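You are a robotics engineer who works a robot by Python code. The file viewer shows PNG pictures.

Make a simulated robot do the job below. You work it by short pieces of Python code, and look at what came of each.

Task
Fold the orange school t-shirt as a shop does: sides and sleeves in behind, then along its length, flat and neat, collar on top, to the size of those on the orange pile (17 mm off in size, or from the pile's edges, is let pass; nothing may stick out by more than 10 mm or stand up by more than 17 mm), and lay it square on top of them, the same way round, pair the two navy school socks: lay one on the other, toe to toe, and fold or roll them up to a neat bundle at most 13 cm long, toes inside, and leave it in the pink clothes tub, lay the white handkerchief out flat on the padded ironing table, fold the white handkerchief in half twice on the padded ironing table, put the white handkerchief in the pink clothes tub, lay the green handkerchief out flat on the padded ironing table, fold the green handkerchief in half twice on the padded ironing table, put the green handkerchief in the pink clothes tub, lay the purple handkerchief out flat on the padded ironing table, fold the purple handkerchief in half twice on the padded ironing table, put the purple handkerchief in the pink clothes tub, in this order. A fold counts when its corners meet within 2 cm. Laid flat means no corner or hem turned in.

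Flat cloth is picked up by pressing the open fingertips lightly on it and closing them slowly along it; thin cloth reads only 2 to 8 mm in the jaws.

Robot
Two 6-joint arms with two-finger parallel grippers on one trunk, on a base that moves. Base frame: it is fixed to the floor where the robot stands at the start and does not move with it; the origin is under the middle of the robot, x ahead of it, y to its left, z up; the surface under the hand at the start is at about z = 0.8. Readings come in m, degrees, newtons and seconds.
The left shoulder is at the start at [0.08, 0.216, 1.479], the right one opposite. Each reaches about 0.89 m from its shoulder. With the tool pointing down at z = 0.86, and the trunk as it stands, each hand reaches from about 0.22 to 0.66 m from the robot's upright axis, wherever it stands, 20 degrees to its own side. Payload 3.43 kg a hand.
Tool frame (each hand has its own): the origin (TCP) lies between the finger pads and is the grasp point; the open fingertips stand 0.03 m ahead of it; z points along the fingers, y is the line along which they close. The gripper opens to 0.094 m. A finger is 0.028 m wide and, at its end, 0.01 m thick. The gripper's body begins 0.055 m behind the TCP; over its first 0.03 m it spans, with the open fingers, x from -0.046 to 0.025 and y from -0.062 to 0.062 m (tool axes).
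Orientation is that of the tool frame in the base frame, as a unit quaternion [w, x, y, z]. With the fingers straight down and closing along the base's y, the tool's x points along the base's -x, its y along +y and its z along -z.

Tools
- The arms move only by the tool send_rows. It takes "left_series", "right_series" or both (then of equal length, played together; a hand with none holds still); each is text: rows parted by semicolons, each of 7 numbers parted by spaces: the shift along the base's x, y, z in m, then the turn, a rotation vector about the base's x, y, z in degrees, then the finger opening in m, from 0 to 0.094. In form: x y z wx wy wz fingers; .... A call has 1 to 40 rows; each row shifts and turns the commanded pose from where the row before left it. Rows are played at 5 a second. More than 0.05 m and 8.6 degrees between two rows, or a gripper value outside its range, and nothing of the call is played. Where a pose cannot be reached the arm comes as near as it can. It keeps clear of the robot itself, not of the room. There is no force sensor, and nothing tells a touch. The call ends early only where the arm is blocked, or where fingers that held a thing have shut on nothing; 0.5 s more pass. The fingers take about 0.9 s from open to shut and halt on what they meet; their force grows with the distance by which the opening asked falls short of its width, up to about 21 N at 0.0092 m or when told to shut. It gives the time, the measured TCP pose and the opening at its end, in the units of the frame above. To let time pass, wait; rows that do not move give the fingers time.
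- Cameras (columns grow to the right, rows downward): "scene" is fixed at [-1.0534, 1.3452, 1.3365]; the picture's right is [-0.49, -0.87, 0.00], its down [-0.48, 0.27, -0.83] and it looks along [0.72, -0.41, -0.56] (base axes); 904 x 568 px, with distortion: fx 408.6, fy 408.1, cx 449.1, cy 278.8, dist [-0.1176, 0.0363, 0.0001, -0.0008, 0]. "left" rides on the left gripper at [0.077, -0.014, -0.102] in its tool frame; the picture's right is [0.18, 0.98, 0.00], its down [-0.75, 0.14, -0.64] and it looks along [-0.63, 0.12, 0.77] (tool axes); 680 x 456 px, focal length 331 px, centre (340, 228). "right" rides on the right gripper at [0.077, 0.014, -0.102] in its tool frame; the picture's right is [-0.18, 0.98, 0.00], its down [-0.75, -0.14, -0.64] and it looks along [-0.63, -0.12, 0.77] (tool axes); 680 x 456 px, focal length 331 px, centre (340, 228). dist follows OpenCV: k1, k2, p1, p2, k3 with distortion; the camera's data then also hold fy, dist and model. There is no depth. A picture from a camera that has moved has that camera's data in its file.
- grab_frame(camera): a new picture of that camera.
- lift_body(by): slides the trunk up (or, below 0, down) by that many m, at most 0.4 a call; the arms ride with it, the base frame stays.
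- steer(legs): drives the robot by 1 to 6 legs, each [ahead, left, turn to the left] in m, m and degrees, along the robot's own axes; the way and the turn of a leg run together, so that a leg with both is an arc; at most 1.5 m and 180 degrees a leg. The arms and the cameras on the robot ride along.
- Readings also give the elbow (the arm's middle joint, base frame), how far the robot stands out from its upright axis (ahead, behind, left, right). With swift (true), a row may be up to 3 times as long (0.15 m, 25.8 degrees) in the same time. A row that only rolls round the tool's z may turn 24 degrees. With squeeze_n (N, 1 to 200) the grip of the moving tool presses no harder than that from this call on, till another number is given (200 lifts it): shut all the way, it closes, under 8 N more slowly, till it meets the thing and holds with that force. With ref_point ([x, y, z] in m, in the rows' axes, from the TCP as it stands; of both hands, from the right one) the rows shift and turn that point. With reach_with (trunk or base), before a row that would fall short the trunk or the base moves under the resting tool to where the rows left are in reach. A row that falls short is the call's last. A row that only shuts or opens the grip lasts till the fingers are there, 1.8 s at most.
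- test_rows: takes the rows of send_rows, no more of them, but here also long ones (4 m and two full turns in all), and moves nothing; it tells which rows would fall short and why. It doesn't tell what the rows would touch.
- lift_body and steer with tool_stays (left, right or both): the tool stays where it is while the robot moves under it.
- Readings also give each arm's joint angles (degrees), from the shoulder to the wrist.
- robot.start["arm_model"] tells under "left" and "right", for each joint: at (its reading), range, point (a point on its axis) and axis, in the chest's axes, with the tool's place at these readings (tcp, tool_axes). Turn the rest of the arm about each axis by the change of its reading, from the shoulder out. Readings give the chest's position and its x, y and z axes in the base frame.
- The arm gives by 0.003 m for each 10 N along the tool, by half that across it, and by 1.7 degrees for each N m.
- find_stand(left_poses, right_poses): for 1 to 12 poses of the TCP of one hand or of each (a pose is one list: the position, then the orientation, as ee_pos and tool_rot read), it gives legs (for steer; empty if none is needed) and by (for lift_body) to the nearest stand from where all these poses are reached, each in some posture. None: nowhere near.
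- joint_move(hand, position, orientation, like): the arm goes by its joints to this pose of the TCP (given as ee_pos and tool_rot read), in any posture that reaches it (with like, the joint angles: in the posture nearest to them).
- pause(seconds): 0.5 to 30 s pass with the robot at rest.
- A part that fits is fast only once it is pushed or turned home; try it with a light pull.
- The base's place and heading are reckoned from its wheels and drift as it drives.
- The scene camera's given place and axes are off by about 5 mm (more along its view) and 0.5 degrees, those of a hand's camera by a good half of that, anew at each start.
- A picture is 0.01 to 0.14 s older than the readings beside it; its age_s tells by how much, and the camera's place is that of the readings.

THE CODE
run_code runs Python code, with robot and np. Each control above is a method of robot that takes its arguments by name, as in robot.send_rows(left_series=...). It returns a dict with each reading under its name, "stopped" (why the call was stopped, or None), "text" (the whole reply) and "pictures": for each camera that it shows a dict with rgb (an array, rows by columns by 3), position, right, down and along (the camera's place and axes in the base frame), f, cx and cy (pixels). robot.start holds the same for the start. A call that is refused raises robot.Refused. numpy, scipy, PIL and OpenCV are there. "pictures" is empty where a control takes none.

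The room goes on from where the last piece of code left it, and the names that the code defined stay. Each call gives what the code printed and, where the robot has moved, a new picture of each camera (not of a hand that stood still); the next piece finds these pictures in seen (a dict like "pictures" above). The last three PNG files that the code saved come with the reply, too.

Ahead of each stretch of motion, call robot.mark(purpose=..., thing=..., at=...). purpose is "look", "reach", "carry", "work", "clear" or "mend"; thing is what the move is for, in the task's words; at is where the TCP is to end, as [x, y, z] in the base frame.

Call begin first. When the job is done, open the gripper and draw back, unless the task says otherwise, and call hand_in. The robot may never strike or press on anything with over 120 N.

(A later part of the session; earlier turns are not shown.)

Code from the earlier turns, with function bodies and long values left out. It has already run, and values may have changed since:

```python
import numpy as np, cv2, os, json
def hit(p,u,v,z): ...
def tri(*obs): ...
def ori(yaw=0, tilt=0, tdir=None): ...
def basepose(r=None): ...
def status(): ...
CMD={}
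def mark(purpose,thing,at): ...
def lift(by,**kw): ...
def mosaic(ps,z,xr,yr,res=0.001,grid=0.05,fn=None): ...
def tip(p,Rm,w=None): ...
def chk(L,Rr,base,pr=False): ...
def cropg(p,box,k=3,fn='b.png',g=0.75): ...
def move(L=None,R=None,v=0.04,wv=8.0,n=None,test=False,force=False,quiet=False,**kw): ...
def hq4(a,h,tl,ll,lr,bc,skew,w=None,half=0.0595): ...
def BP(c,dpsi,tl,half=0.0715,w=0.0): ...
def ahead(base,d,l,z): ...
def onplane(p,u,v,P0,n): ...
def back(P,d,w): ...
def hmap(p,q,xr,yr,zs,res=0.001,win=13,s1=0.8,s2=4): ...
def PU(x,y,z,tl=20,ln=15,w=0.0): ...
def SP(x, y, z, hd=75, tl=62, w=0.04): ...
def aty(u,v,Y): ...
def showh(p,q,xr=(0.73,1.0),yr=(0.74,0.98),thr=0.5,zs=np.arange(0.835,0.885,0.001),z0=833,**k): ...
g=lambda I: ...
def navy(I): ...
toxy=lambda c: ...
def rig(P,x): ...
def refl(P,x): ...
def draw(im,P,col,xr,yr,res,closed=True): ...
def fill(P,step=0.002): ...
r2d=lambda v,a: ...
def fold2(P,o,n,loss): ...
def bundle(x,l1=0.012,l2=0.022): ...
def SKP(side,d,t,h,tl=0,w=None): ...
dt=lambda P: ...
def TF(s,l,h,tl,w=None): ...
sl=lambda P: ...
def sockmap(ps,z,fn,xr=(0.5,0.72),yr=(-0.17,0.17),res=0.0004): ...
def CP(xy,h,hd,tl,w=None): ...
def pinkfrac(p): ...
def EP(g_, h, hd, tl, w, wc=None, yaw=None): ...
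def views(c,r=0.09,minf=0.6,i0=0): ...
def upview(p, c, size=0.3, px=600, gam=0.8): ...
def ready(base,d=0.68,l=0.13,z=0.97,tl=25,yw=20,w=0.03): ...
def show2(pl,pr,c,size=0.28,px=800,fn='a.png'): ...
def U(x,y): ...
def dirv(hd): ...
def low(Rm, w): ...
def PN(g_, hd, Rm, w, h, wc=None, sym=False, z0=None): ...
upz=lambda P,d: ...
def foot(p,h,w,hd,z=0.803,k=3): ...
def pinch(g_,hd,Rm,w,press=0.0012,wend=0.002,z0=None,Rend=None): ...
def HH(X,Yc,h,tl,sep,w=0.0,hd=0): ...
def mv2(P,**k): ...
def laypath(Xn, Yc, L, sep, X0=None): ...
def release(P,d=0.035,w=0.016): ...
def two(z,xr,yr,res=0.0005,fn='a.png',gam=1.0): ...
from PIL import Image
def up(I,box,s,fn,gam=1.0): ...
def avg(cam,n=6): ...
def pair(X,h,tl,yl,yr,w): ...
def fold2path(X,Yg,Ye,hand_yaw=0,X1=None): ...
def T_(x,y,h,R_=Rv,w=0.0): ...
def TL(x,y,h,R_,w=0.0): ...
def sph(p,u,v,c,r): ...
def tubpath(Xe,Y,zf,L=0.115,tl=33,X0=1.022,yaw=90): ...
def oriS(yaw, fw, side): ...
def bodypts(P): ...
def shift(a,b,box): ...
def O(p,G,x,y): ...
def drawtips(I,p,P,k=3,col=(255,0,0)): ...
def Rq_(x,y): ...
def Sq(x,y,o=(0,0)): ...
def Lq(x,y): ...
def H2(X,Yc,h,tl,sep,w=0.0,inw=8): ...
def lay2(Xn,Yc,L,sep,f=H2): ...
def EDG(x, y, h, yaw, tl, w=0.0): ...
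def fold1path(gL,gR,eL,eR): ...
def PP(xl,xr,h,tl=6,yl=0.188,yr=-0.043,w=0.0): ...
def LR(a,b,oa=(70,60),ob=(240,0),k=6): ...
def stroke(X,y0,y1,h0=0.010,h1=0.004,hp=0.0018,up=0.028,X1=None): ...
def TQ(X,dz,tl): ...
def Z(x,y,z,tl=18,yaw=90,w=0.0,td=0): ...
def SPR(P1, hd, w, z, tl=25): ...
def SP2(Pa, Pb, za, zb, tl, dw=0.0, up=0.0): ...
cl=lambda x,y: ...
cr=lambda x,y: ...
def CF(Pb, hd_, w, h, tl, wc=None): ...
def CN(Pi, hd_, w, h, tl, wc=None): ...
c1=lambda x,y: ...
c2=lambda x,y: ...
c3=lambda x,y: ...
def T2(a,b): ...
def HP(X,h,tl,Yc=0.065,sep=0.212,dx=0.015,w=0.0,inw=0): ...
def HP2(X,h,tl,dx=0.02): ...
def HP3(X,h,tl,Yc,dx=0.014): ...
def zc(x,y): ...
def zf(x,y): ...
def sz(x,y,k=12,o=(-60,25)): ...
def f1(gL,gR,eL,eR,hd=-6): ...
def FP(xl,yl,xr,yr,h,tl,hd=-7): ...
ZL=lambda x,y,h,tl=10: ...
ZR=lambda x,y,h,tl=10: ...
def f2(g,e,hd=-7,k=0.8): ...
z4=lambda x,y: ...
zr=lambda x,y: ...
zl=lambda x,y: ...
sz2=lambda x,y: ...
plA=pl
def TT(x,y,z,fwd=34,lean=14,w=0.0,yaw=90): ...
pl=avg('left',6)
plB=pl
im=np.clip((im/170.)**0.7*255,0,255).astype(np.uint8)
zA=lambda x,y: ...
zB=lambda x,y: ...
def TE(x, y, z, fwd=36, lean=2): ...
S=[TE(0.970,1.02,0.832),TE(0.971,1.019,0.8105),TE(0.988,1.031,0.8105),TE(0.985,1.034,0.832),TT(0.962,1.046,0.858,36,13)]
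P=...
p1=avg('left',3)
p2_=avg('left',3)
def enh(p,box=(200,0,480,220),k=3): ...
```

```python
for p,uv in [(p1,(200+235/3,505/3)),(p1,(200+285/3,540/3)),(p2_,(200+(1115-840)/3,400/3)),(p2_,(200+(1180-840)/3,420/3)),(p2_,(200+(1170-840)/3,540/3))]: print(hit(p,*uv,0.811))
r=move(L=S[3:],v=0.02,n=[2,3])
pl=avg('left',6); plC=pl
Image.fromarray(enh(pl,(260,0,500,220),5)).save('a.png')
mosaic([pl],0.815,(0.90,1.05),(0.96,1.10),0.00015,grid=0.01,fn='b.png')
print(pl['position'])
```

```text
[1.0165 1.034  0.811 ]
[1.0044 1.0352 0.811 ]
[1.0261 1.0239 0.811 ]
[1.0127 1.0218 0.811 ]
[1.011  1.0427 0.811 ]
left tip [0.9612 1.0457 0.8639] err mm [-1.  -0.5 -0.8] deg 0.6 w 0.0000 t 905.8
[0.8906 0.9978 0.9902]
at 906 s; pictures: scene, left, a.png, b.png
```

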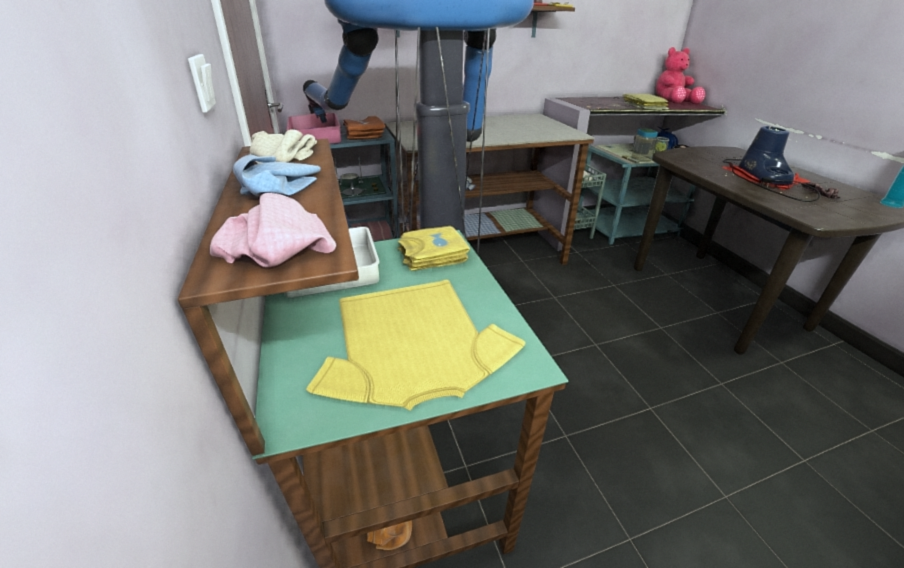

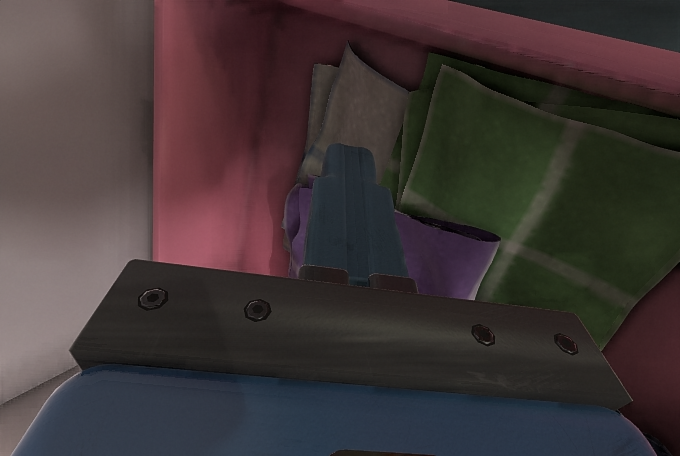

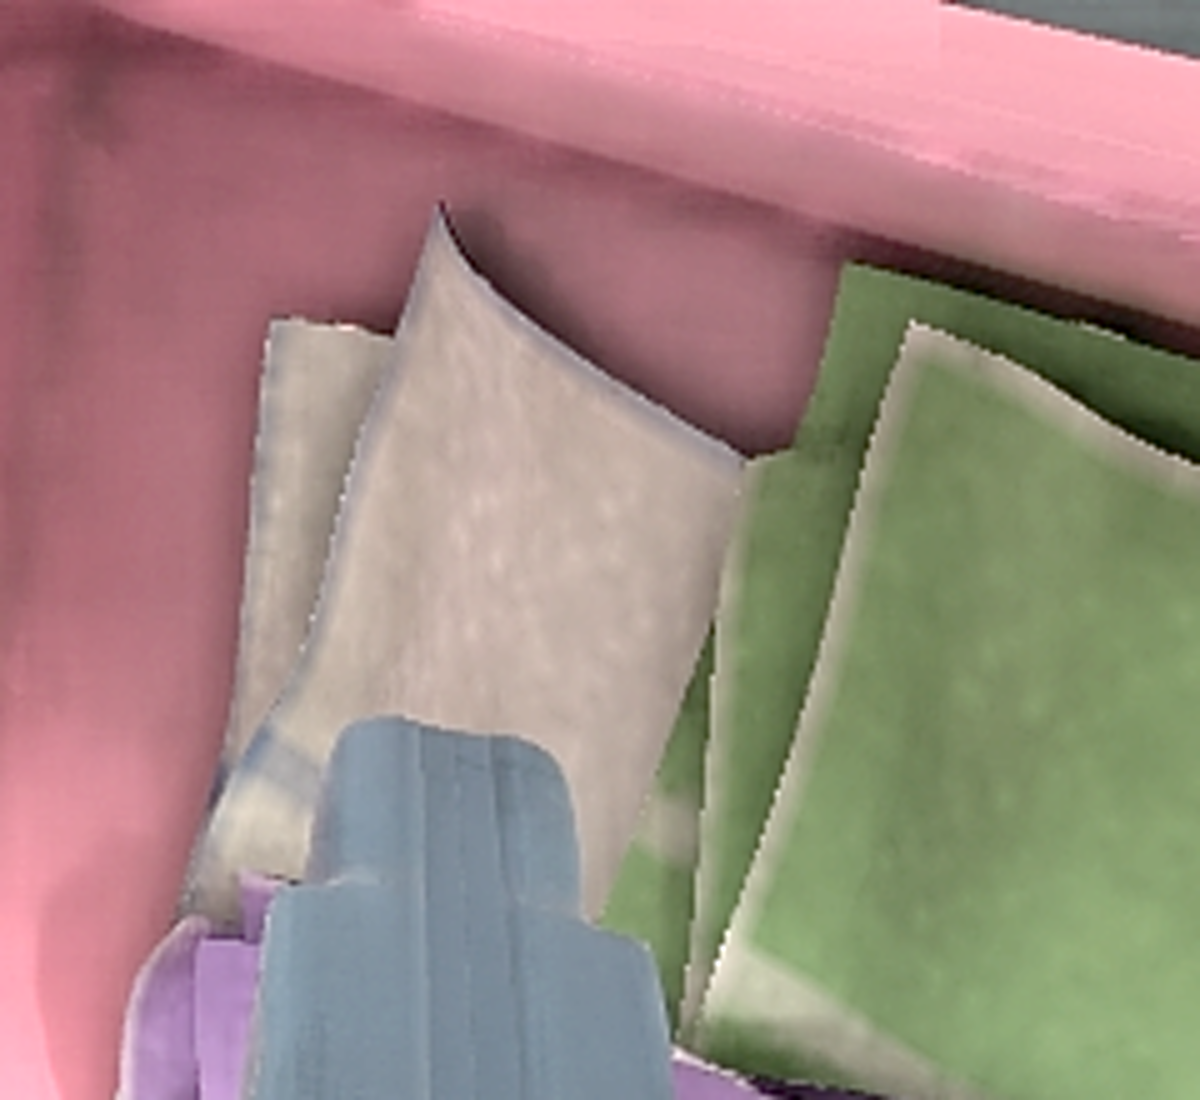

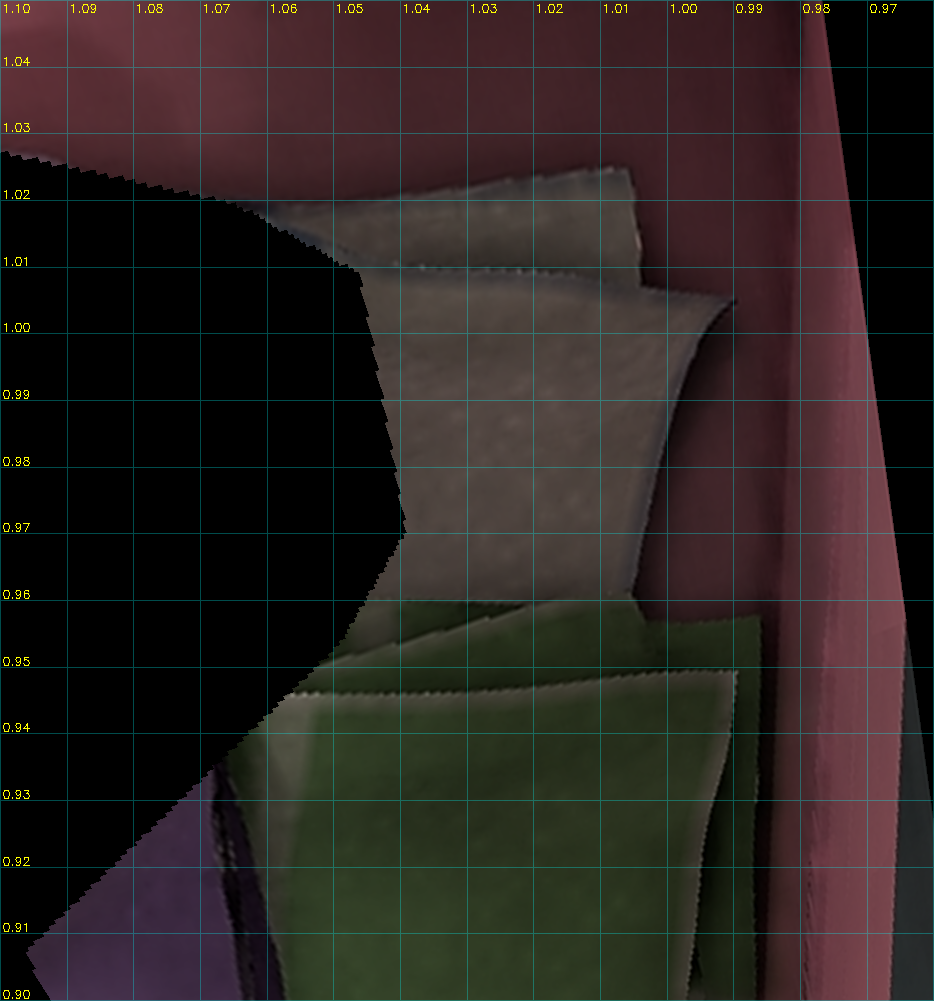

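```python
P=TT(0.905,1.052,0.862,26,22)
print(chk([P],[CMD['right']],basepose()),bodypts(P).min(0),P[0]+P[1]@np.array([0.077,-0.014,-0.102]))
r=move(L=[P],v=0.025,n=[3])
pl=avg('left',8); plD=pl
Image.fromarray(enh(pl,(160,0,400,220),5)).save('a.png')
```

```text
[(0, 0, 327)] [0.7979 1.0543 0.8966] [0.8547 1.0294 1.0125]
left tip [0.9038 1.0526 0.868 ] err mm [-1.2  0.6 -1.3] deg 0.2 w 0.0000 t 906.7
at 907 s; pictures: scene, left, a.png
```

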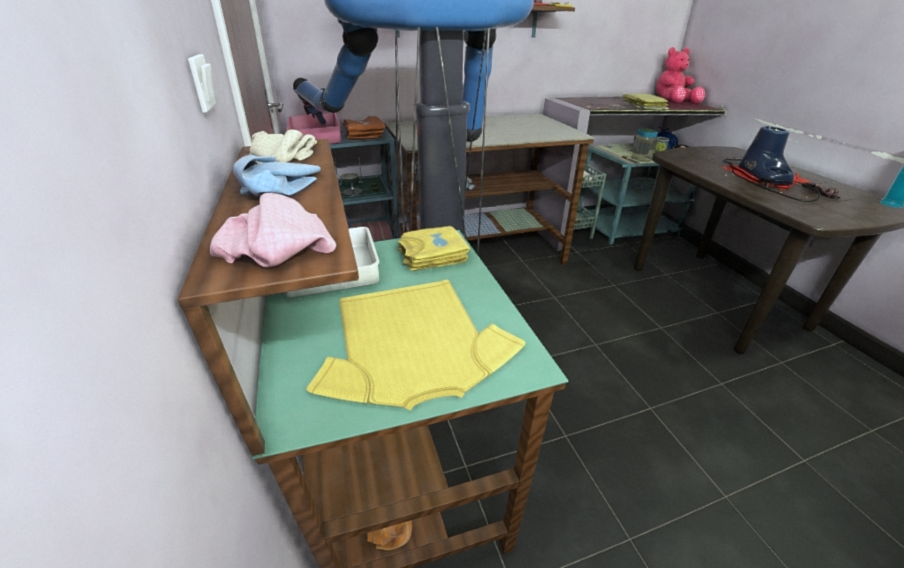

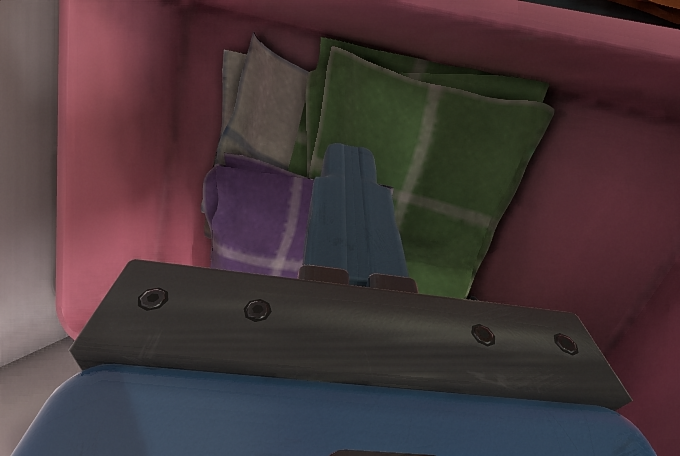

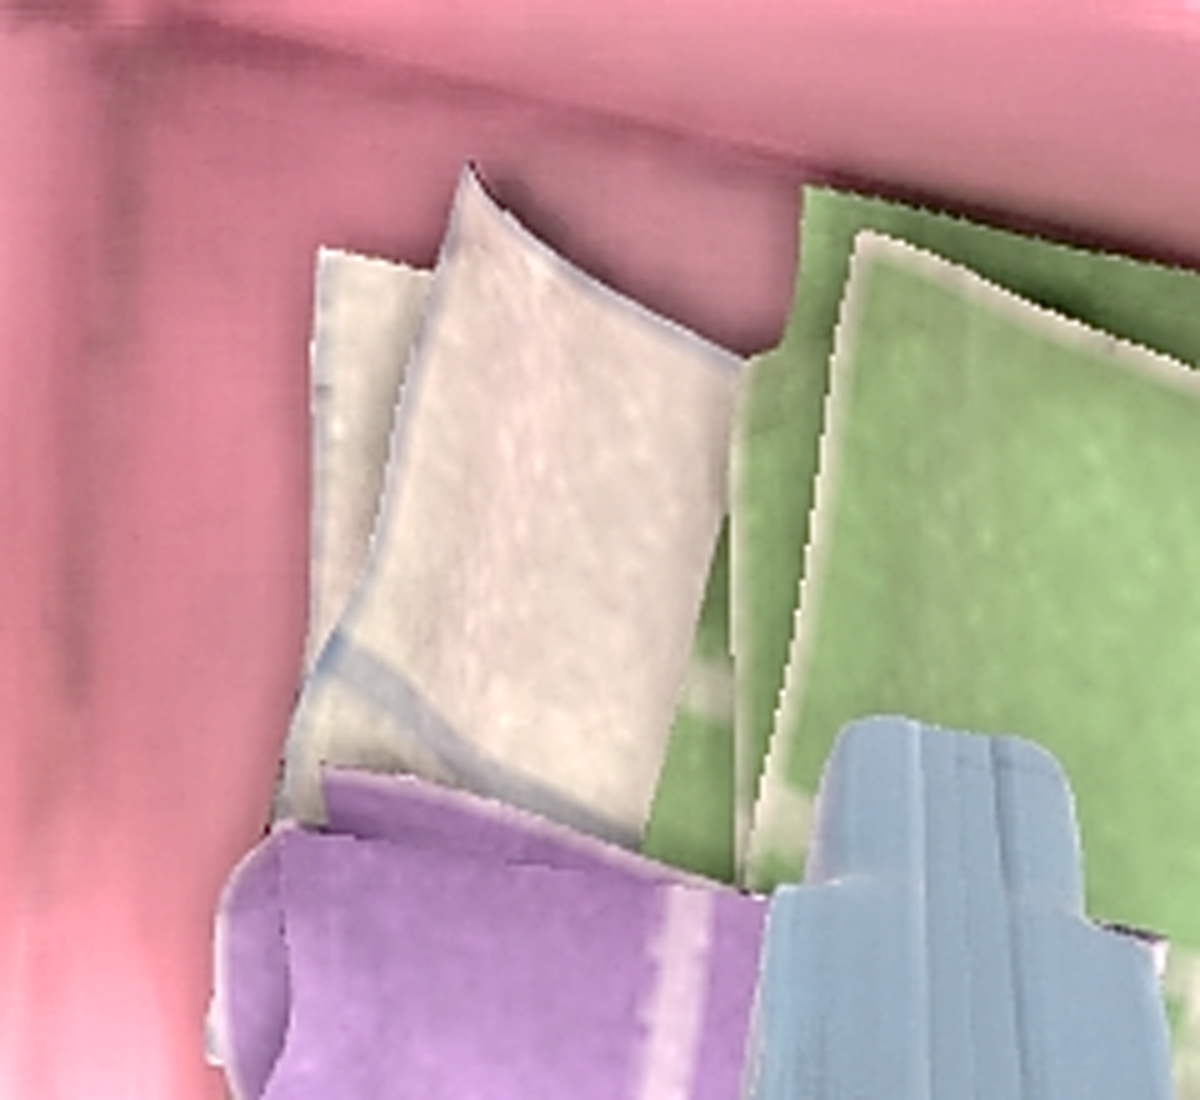

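```python
zC=lambda x,y:(260+(x+0.5)/5-0.5,(y+0.5)/5-0.5); zD=lambda x,y:(160+(x+0.5)/5-0.5,(y+0.5)/5-0.5)
pts={'wT':((441,203),(470,162)),'wS':((271,320),(320,248)),'wgrid':((265,735),(335,637)),'gA':((845,262),(805,186)),'gC':((911,321),(860,230)),'gD':((745,462),(748,360)),'pD':((241,875),(322,768)),'pC':((197,939),(283,841)),'pA':((190,917),(280,822))}
X={}
for k,(a,c) in pts.items():
    X[k],e=tri((plC,*zC(*a)),(plD,*zD(*c))); print(k,X[k],e)
for a,c in [('wT','wS'),('gA','gC'),('gA','gD'),('gC','gD'),('pD','pC'),('pA','pC'),('pA','pD')]: print(a,c,(1000*(X[a]-X[c])).round(1),round(1000*np.linalg.norm(X[a]-X[c]),1))
```

```text
wT [1.0151 0.9887 0.7984] [array([ 0.9, -0.3]), array([-0.8,  0.3])]
wS [1.0234 1.0056 0.8155] [array([ 1.2, -0.3]), array([-1.2,  0.2])]
wgrid [1.0151 1.0537 0.8115] [array([ 0.8, -0.2]), array([-0.8,  0.1])]
gA [0.9608 0.9851 0.8057] [array([ 0.9, -0.5]), array([-0.7,  0.4])]
gC [0.9517 0.9889 0.807 ] [array([ 0.8, -0.5]), array([-0.6,  0.4])]
gD [0.9653 1.0057 0.8033] [array([ 1.5, -0.6]), array([-1.3,  0.6])]
pD [1.0115 1.0714 0.815 ] [array([ 1.1, -0.2]), array([-1.1,  0.2])]
pC [1.0183 1.0841 0.8126] [array([ 1. , -0.2]), array([-1. ,  0.2])]
pA [1.0209 1.0821 0.811 ] [array([ 1.5, -0.2]), array([-1.5,  0.2])]
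wT wS [ -8.3 -16.9 -17.1] 25.4
gA gC [ 9.2 -3.8 -1.3] 10.0
gA gD [ -4.4 -20.5   2.5] 21.2
gC gD [-13.6 -16.8   3.8] 21.9
pD pC [ -6.8 -12.7   2.4] 14.6
pA pC [ 2.7 -2.  -1.5] 3.7
pA pD [ 9.5 10.7 -4. ] 14.8
at 907 s; pictures: none, as the robot has not moved
```

```python
mark('mend','white and green handkerchiefs',(0.963,1.019,0.816))
S=[TE(0.955,1.036,0.835,32),TE(0.959,1.034,0.812,32),TE(0.959,1.018,0.812,32),TE(0.957,1.02,0.835,32),TT(0.94,1.05,0.86,32,16)]
for P,c in zip(S,chk(S,[CMD['right']]*5,basepose())): print(c,bodypts(P).min(0).round(3),(P[0]+P[1]@np.array([0.077,-0.014,-0.102])).round(3))
r=move(L=S,v=0.02,n=[3,3,5,2,2])
pl=avg('left',8); plE=pl
Image.fromarray(enh(pl,(220,0,460,220),5)).save('a.png')
mosaic([pl],0.815,(0.90,1.05),(0.96,1.10),0.00015,grid=0.01,fn='b.png')
```

```text
(0, 0, 327) [0.847 1.013 0.877] [0.902 0.964 0.961]
(0, 0, 327) [0.851 1.011 0.854] [0.906 0.962 0.938]
(0, 0, 327) [0.851 0.995 0.854] [0.906 0.946 0.938]
(0, 0, 327) [0.849 0.997 0.877] [0.904 0.948 0.961]
(0, 0, 327) [0.825 1.043 0.891] [0.877 1.011 1.001]
left tip [0.939  1.0501 0.8665] err mm [-1.1  0.1 -0.4] deg 0.6 w 0.0000 t 910.6
at 911 s; pictures: scene, left, a.png, b.png
```

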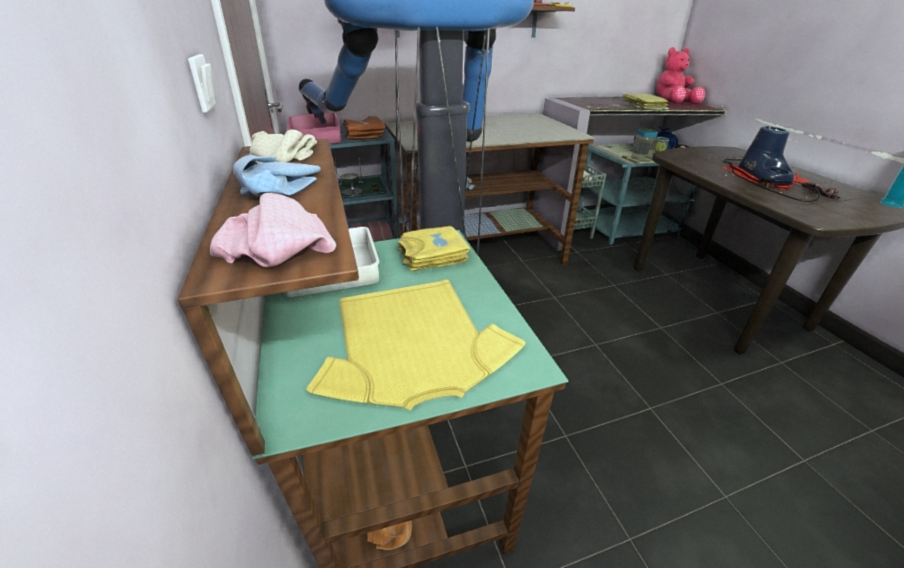

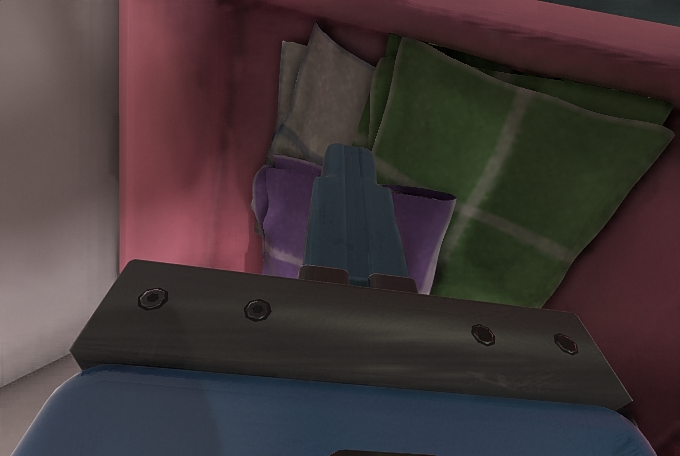

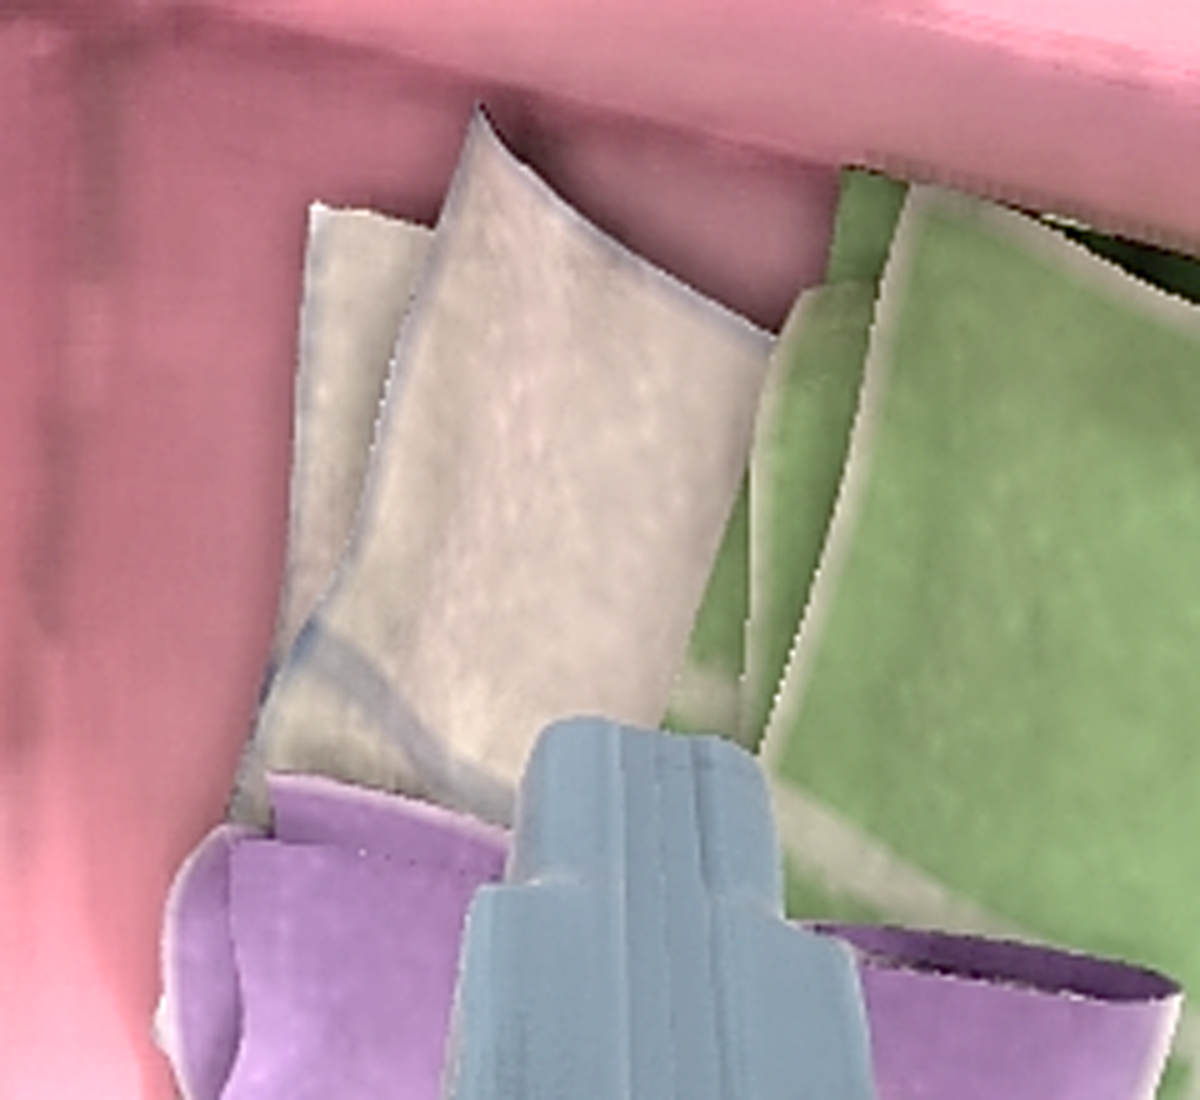

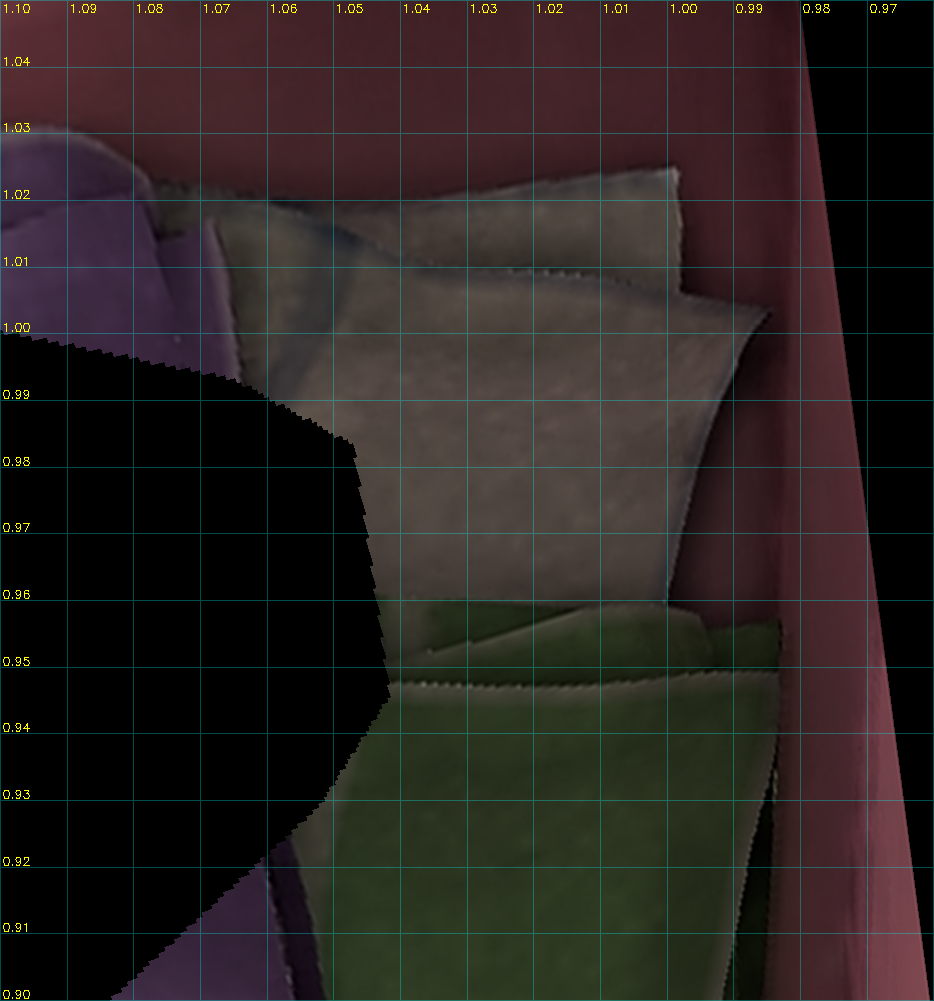

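```python
mark('mend','white handkerchief',(0.99,1.018,0.814))
S=[TE(0.98,1.037,0.833,36),TE(0.985,1.036,0.8098,36),TE(0.985,1.018,0.8098,36),TE(0.982,1.021,0.833,36),TT(0.961,1.046,0.858,36,13)]
for P,c in zip(S,chk(S,[CMD['right']]*5,basepose())): print(c,bodypts(P).min(0).round(3),(P[0]+P[1]@np.array([0.077,-0.014,-0.102])).round(3))
r=move(L=S,v=0.02,n=[3,3,5,2,2])
pl=avg('left',8); plF=pl
Image.fromarray(enh(pl,(260,0,500,220),5)).save('a.png')
mosaic([pl],0.815,(0.90,1.05),(0.96,1.10),0.00015,grid=0.01,fn='b.png')
```

```text
(0, 0, 327) [0.868 1.014 0.868] [0.919 0.965 0.955]
(0, 0, 327) [0.873 1.013 0.845] [0.924 0.964 0.932]
(0, 0, 327) [0.873 0.995 0.845] [0.924 0.946 0.932]
(0, 0, 327) [0.87  0.998 0.868] [0.921 0.949 0.955]
(0, 0, 327) [0.842 1.035 0.886] [0.89  1.    0.993]
left tip [0.96   1.0465 0.8639] err mm [-1.   0.4 -0.7] deg 0.5 w 0.0000 t 914.1
at 914 s; pictures: scene, left, a.png, b.png
```

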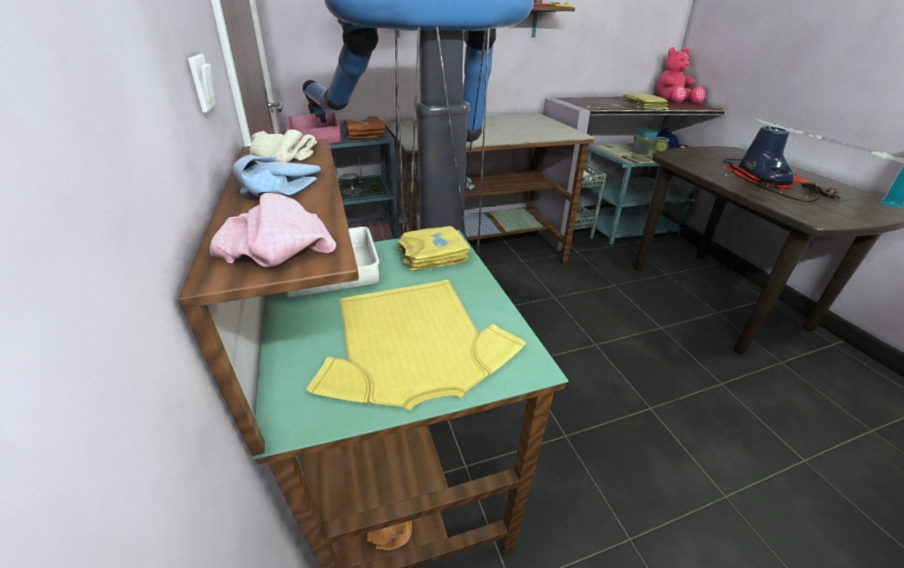

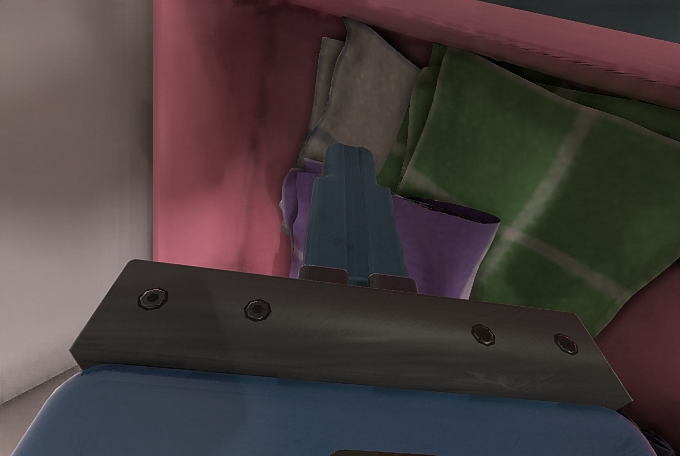

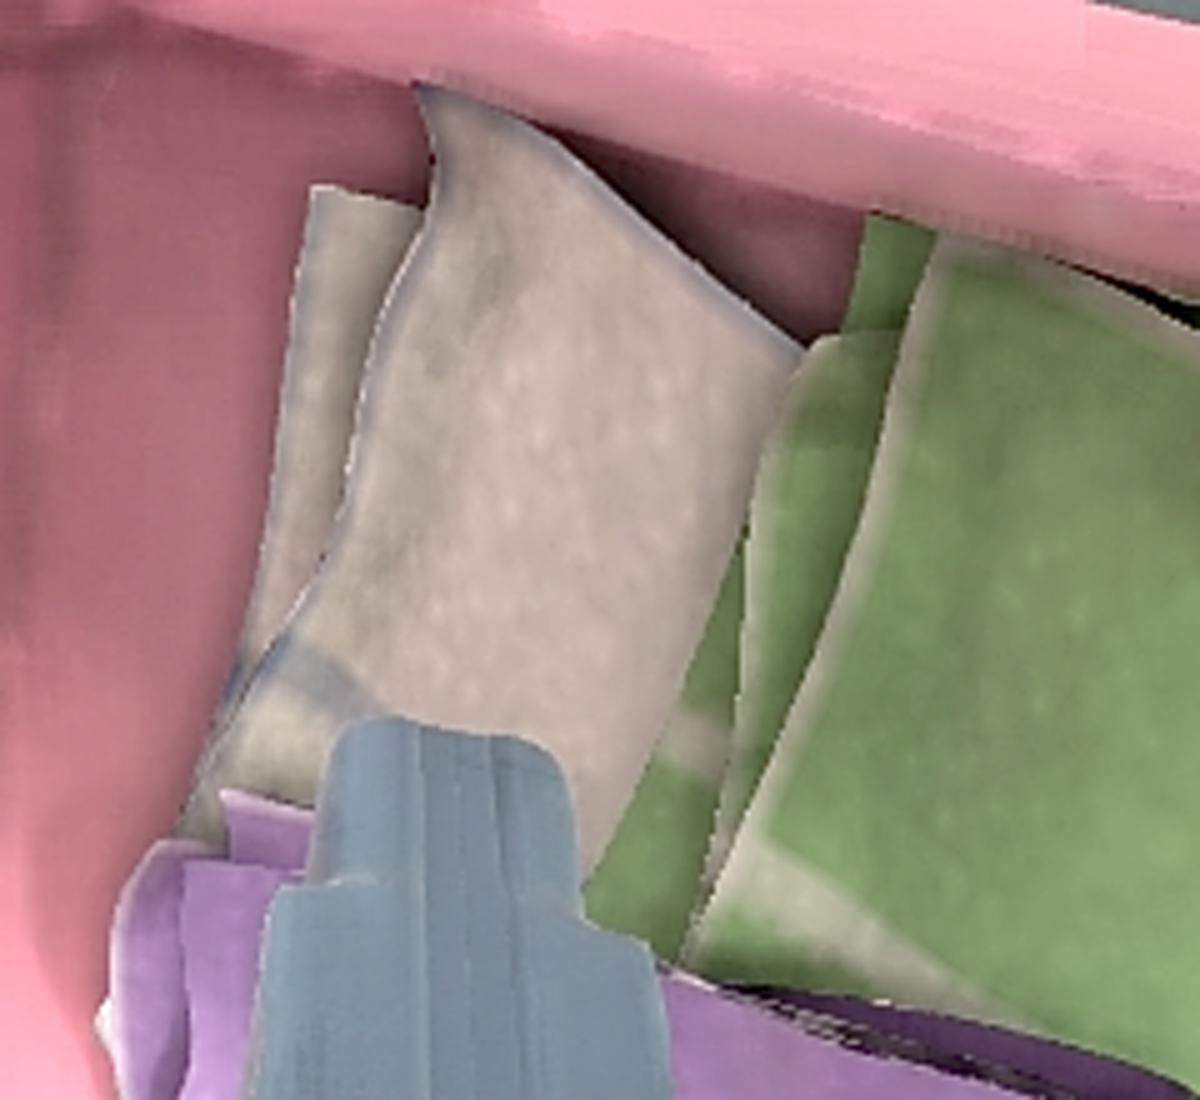

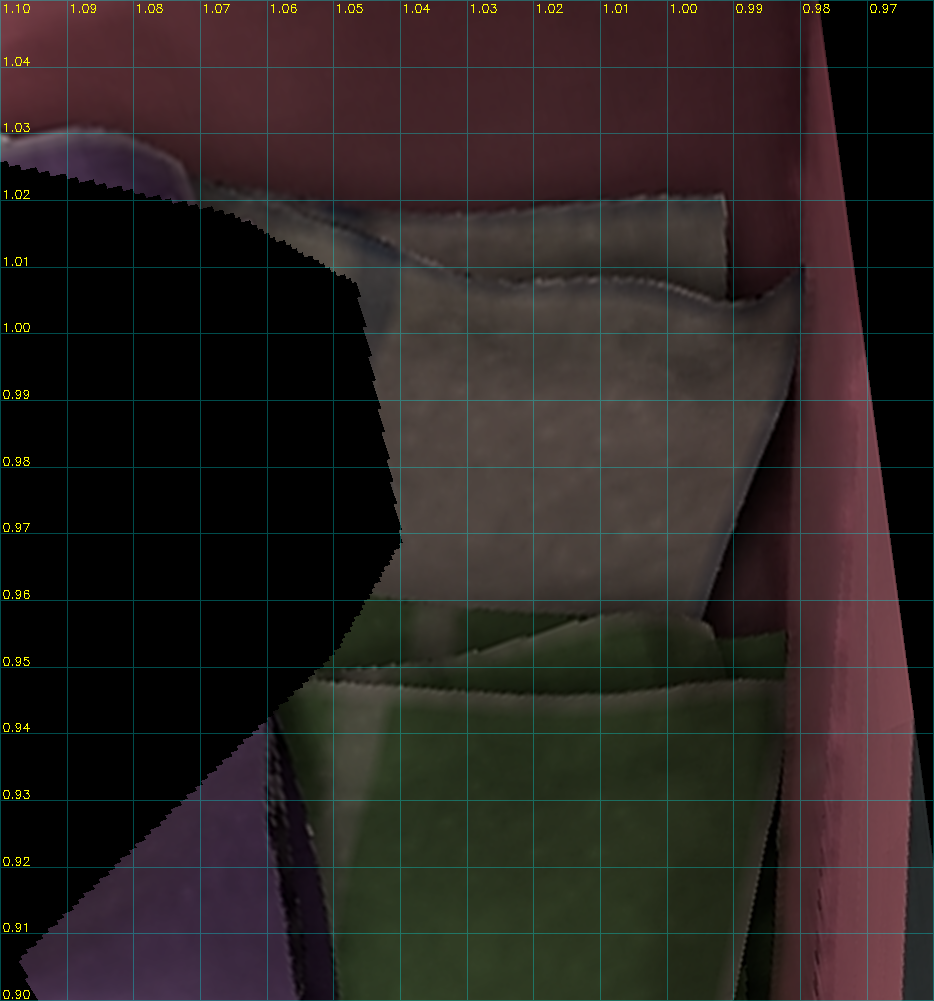

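```python
mark('clear','purple handkerchief',(0.72,1.06,1.02))
P=TT(0.89,1.062,0.895,26,18,0.02)
print(chk([P],[CMD['right']],basepose()),bodypts(P).min(0))
r=move(L=[P],v=0.03,n=[3])
pl=avg('left',8); plG=pl
Image.fromarray(enh(pl,(160,0,400,220),5)).save('a.png')
```

```text
[(0, 0, 327)] [0.7829 1.0593 0.9378]
left tip [0.889  1.0623 0.9048] err mm [-1.2  0.2 -1.2] deg 0.4 w 0.0200 t 915.1
at 915 s; pictures: scene, left, a.png
```

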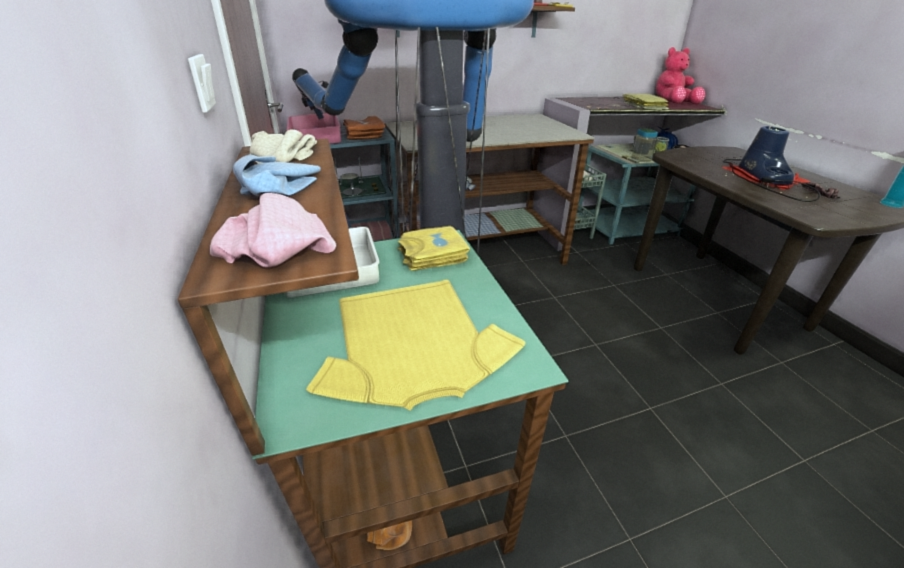

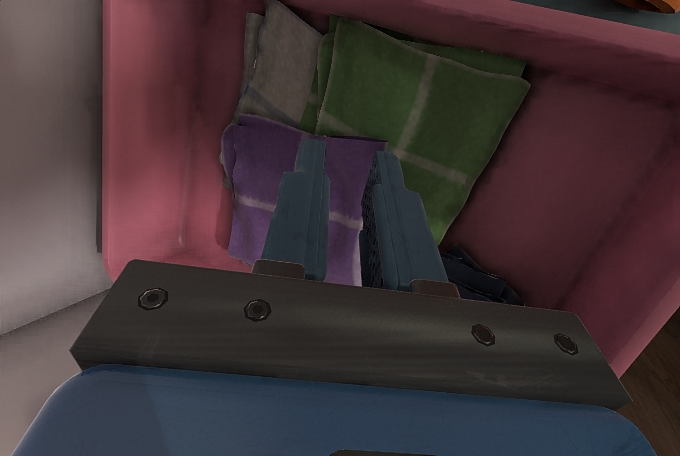

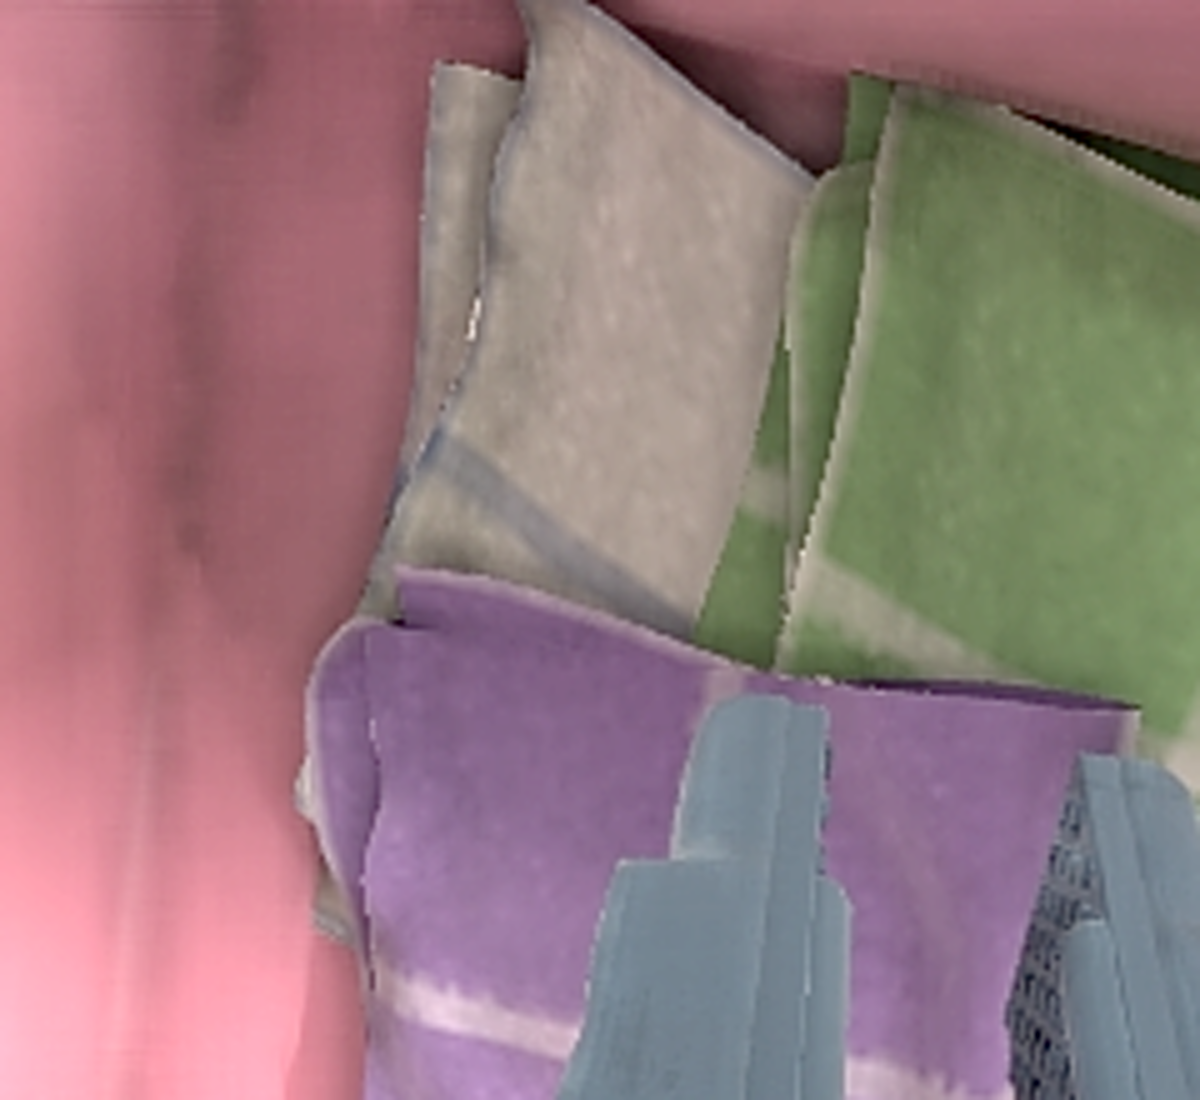

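```python
W=[tip((0.84,1.07,0.96),ori(90,32,0),0.045),tip((0.74,1.06,1.0),ori(85,38,0),0.06)]
print(chk(W,[CMD['right']]*2,basepose()))
r=move(L=W,v=0.04,n=[3,3])
pl=avg('left',4); pr=avg('right',4); ps=avg('scene',6)
Image.fromarray(np.hstack([enh(pl,(0,0,680,456),1)[::-1,::-1],enh(pr,(0,0,680,456),1)[::-1,::-1]])).save('a.png')
cropg(ps,(275,85,405,160),8,'b.png',1.0)
im=enh(pr,(440,140,680,320),5)[::-1,::-1]; Image.fromarray(im).save('c.png')
status()
```

```text
[(0, 0, 327), (0, 0, 327)]
left tip [0.7393 1.0603 0.9988] err mm [-0.7  0.2 -1.2] deg 0.2 w 0.0598 t 916.9
left [0.7208 1.0602 1.0224] z-axis [ 0.616  0.002 -0.787] yaw 83.5 w 0.0598 q [19.9, 19.9, 0.0, 124.6, 12.8, -107.7, 72.7]
right [0.644  0.512  0.9369] z-axis [ 0.413  0.076 -0.907] yaw 19.4 w 0.0205 q [0.9, 5.0, 0.0, 131.7, 5.0, -112.1, -18.0]
base [0.1652 0.7159 0.2    1.2756] t 916.9 stopped None
at 917 s; pictures: scene, left, a.png, b.png, c.png
```

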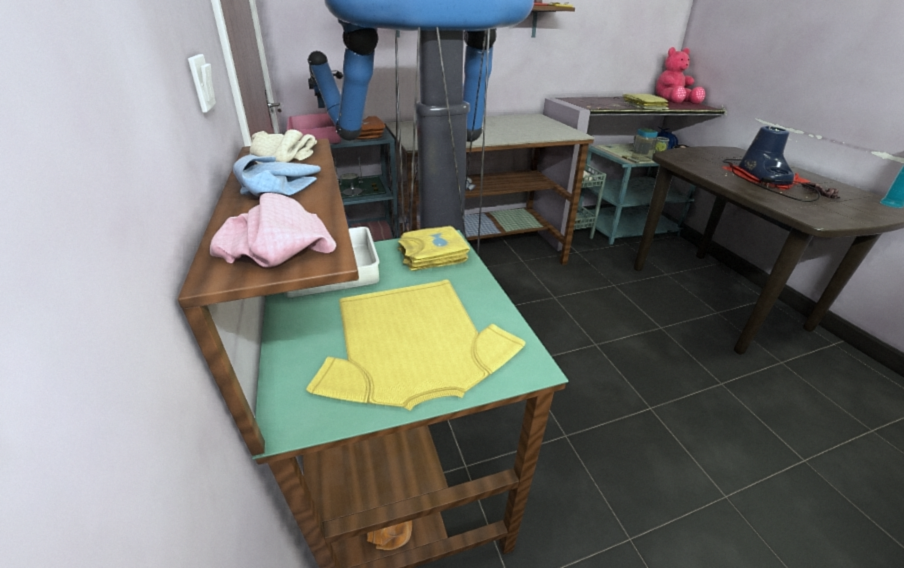

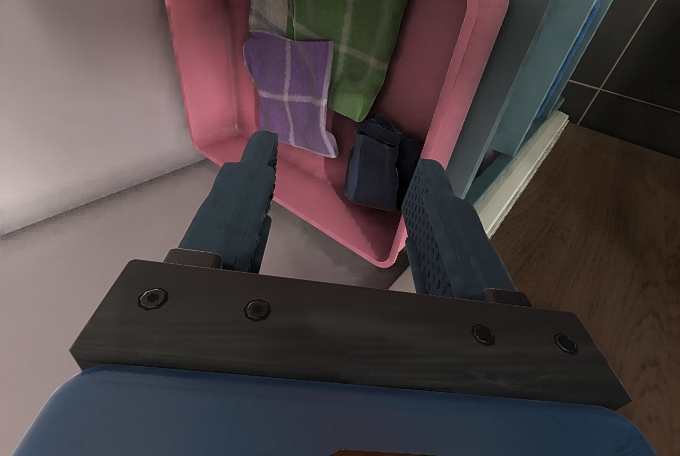

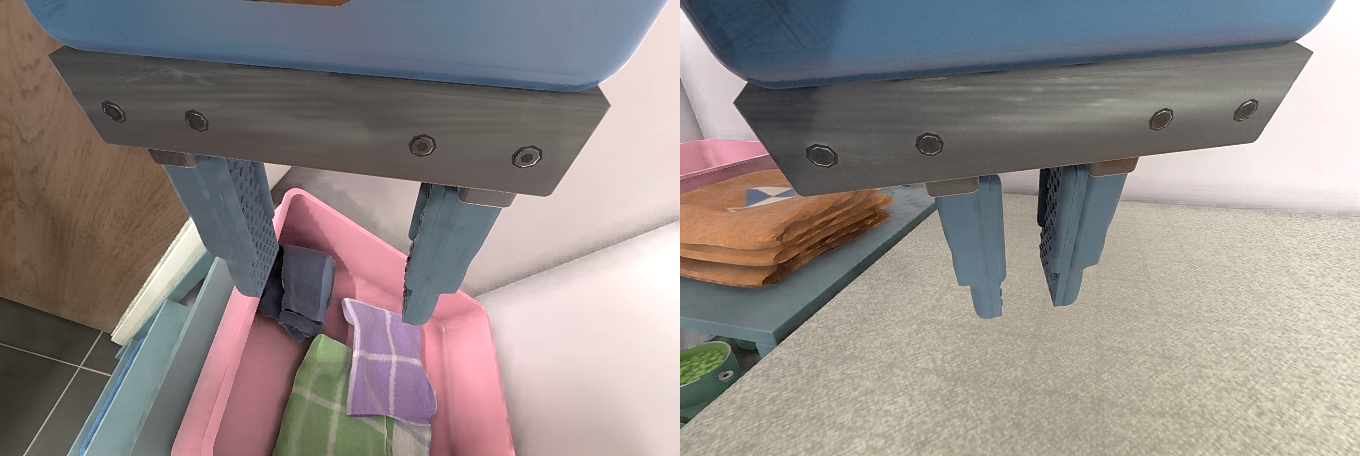

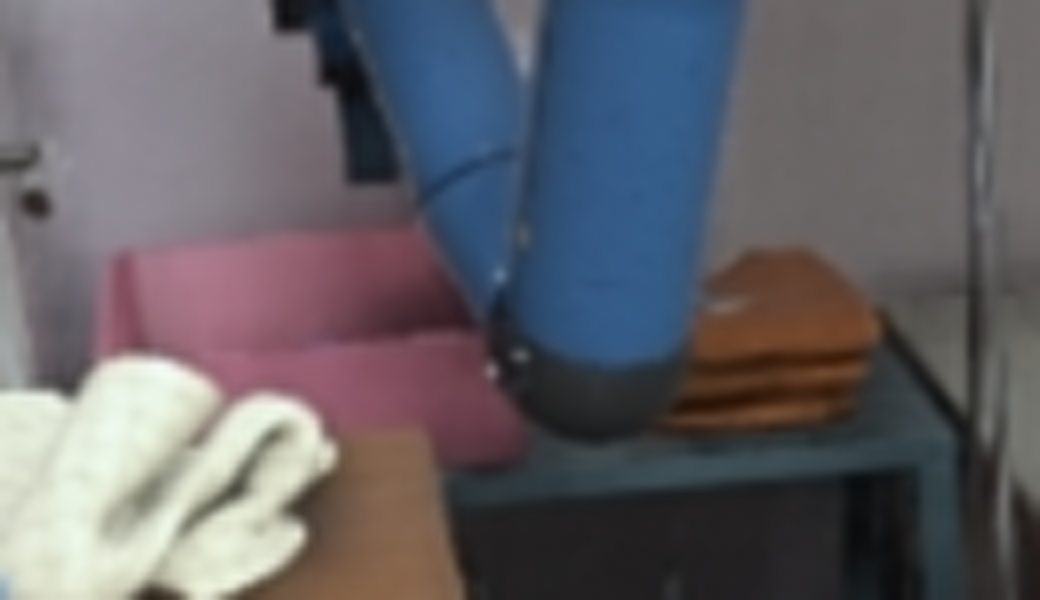

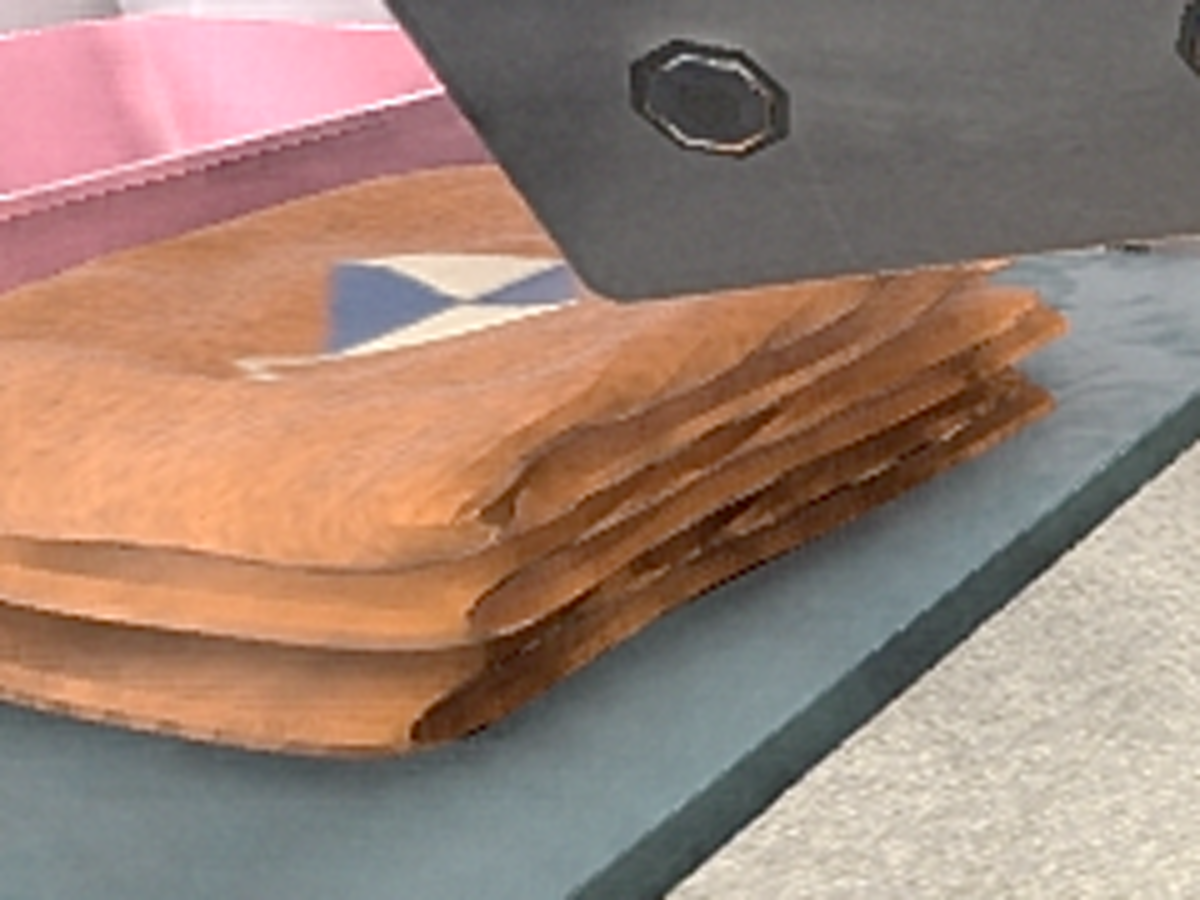

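Request:
hand_in()

```text
Handed in.
```

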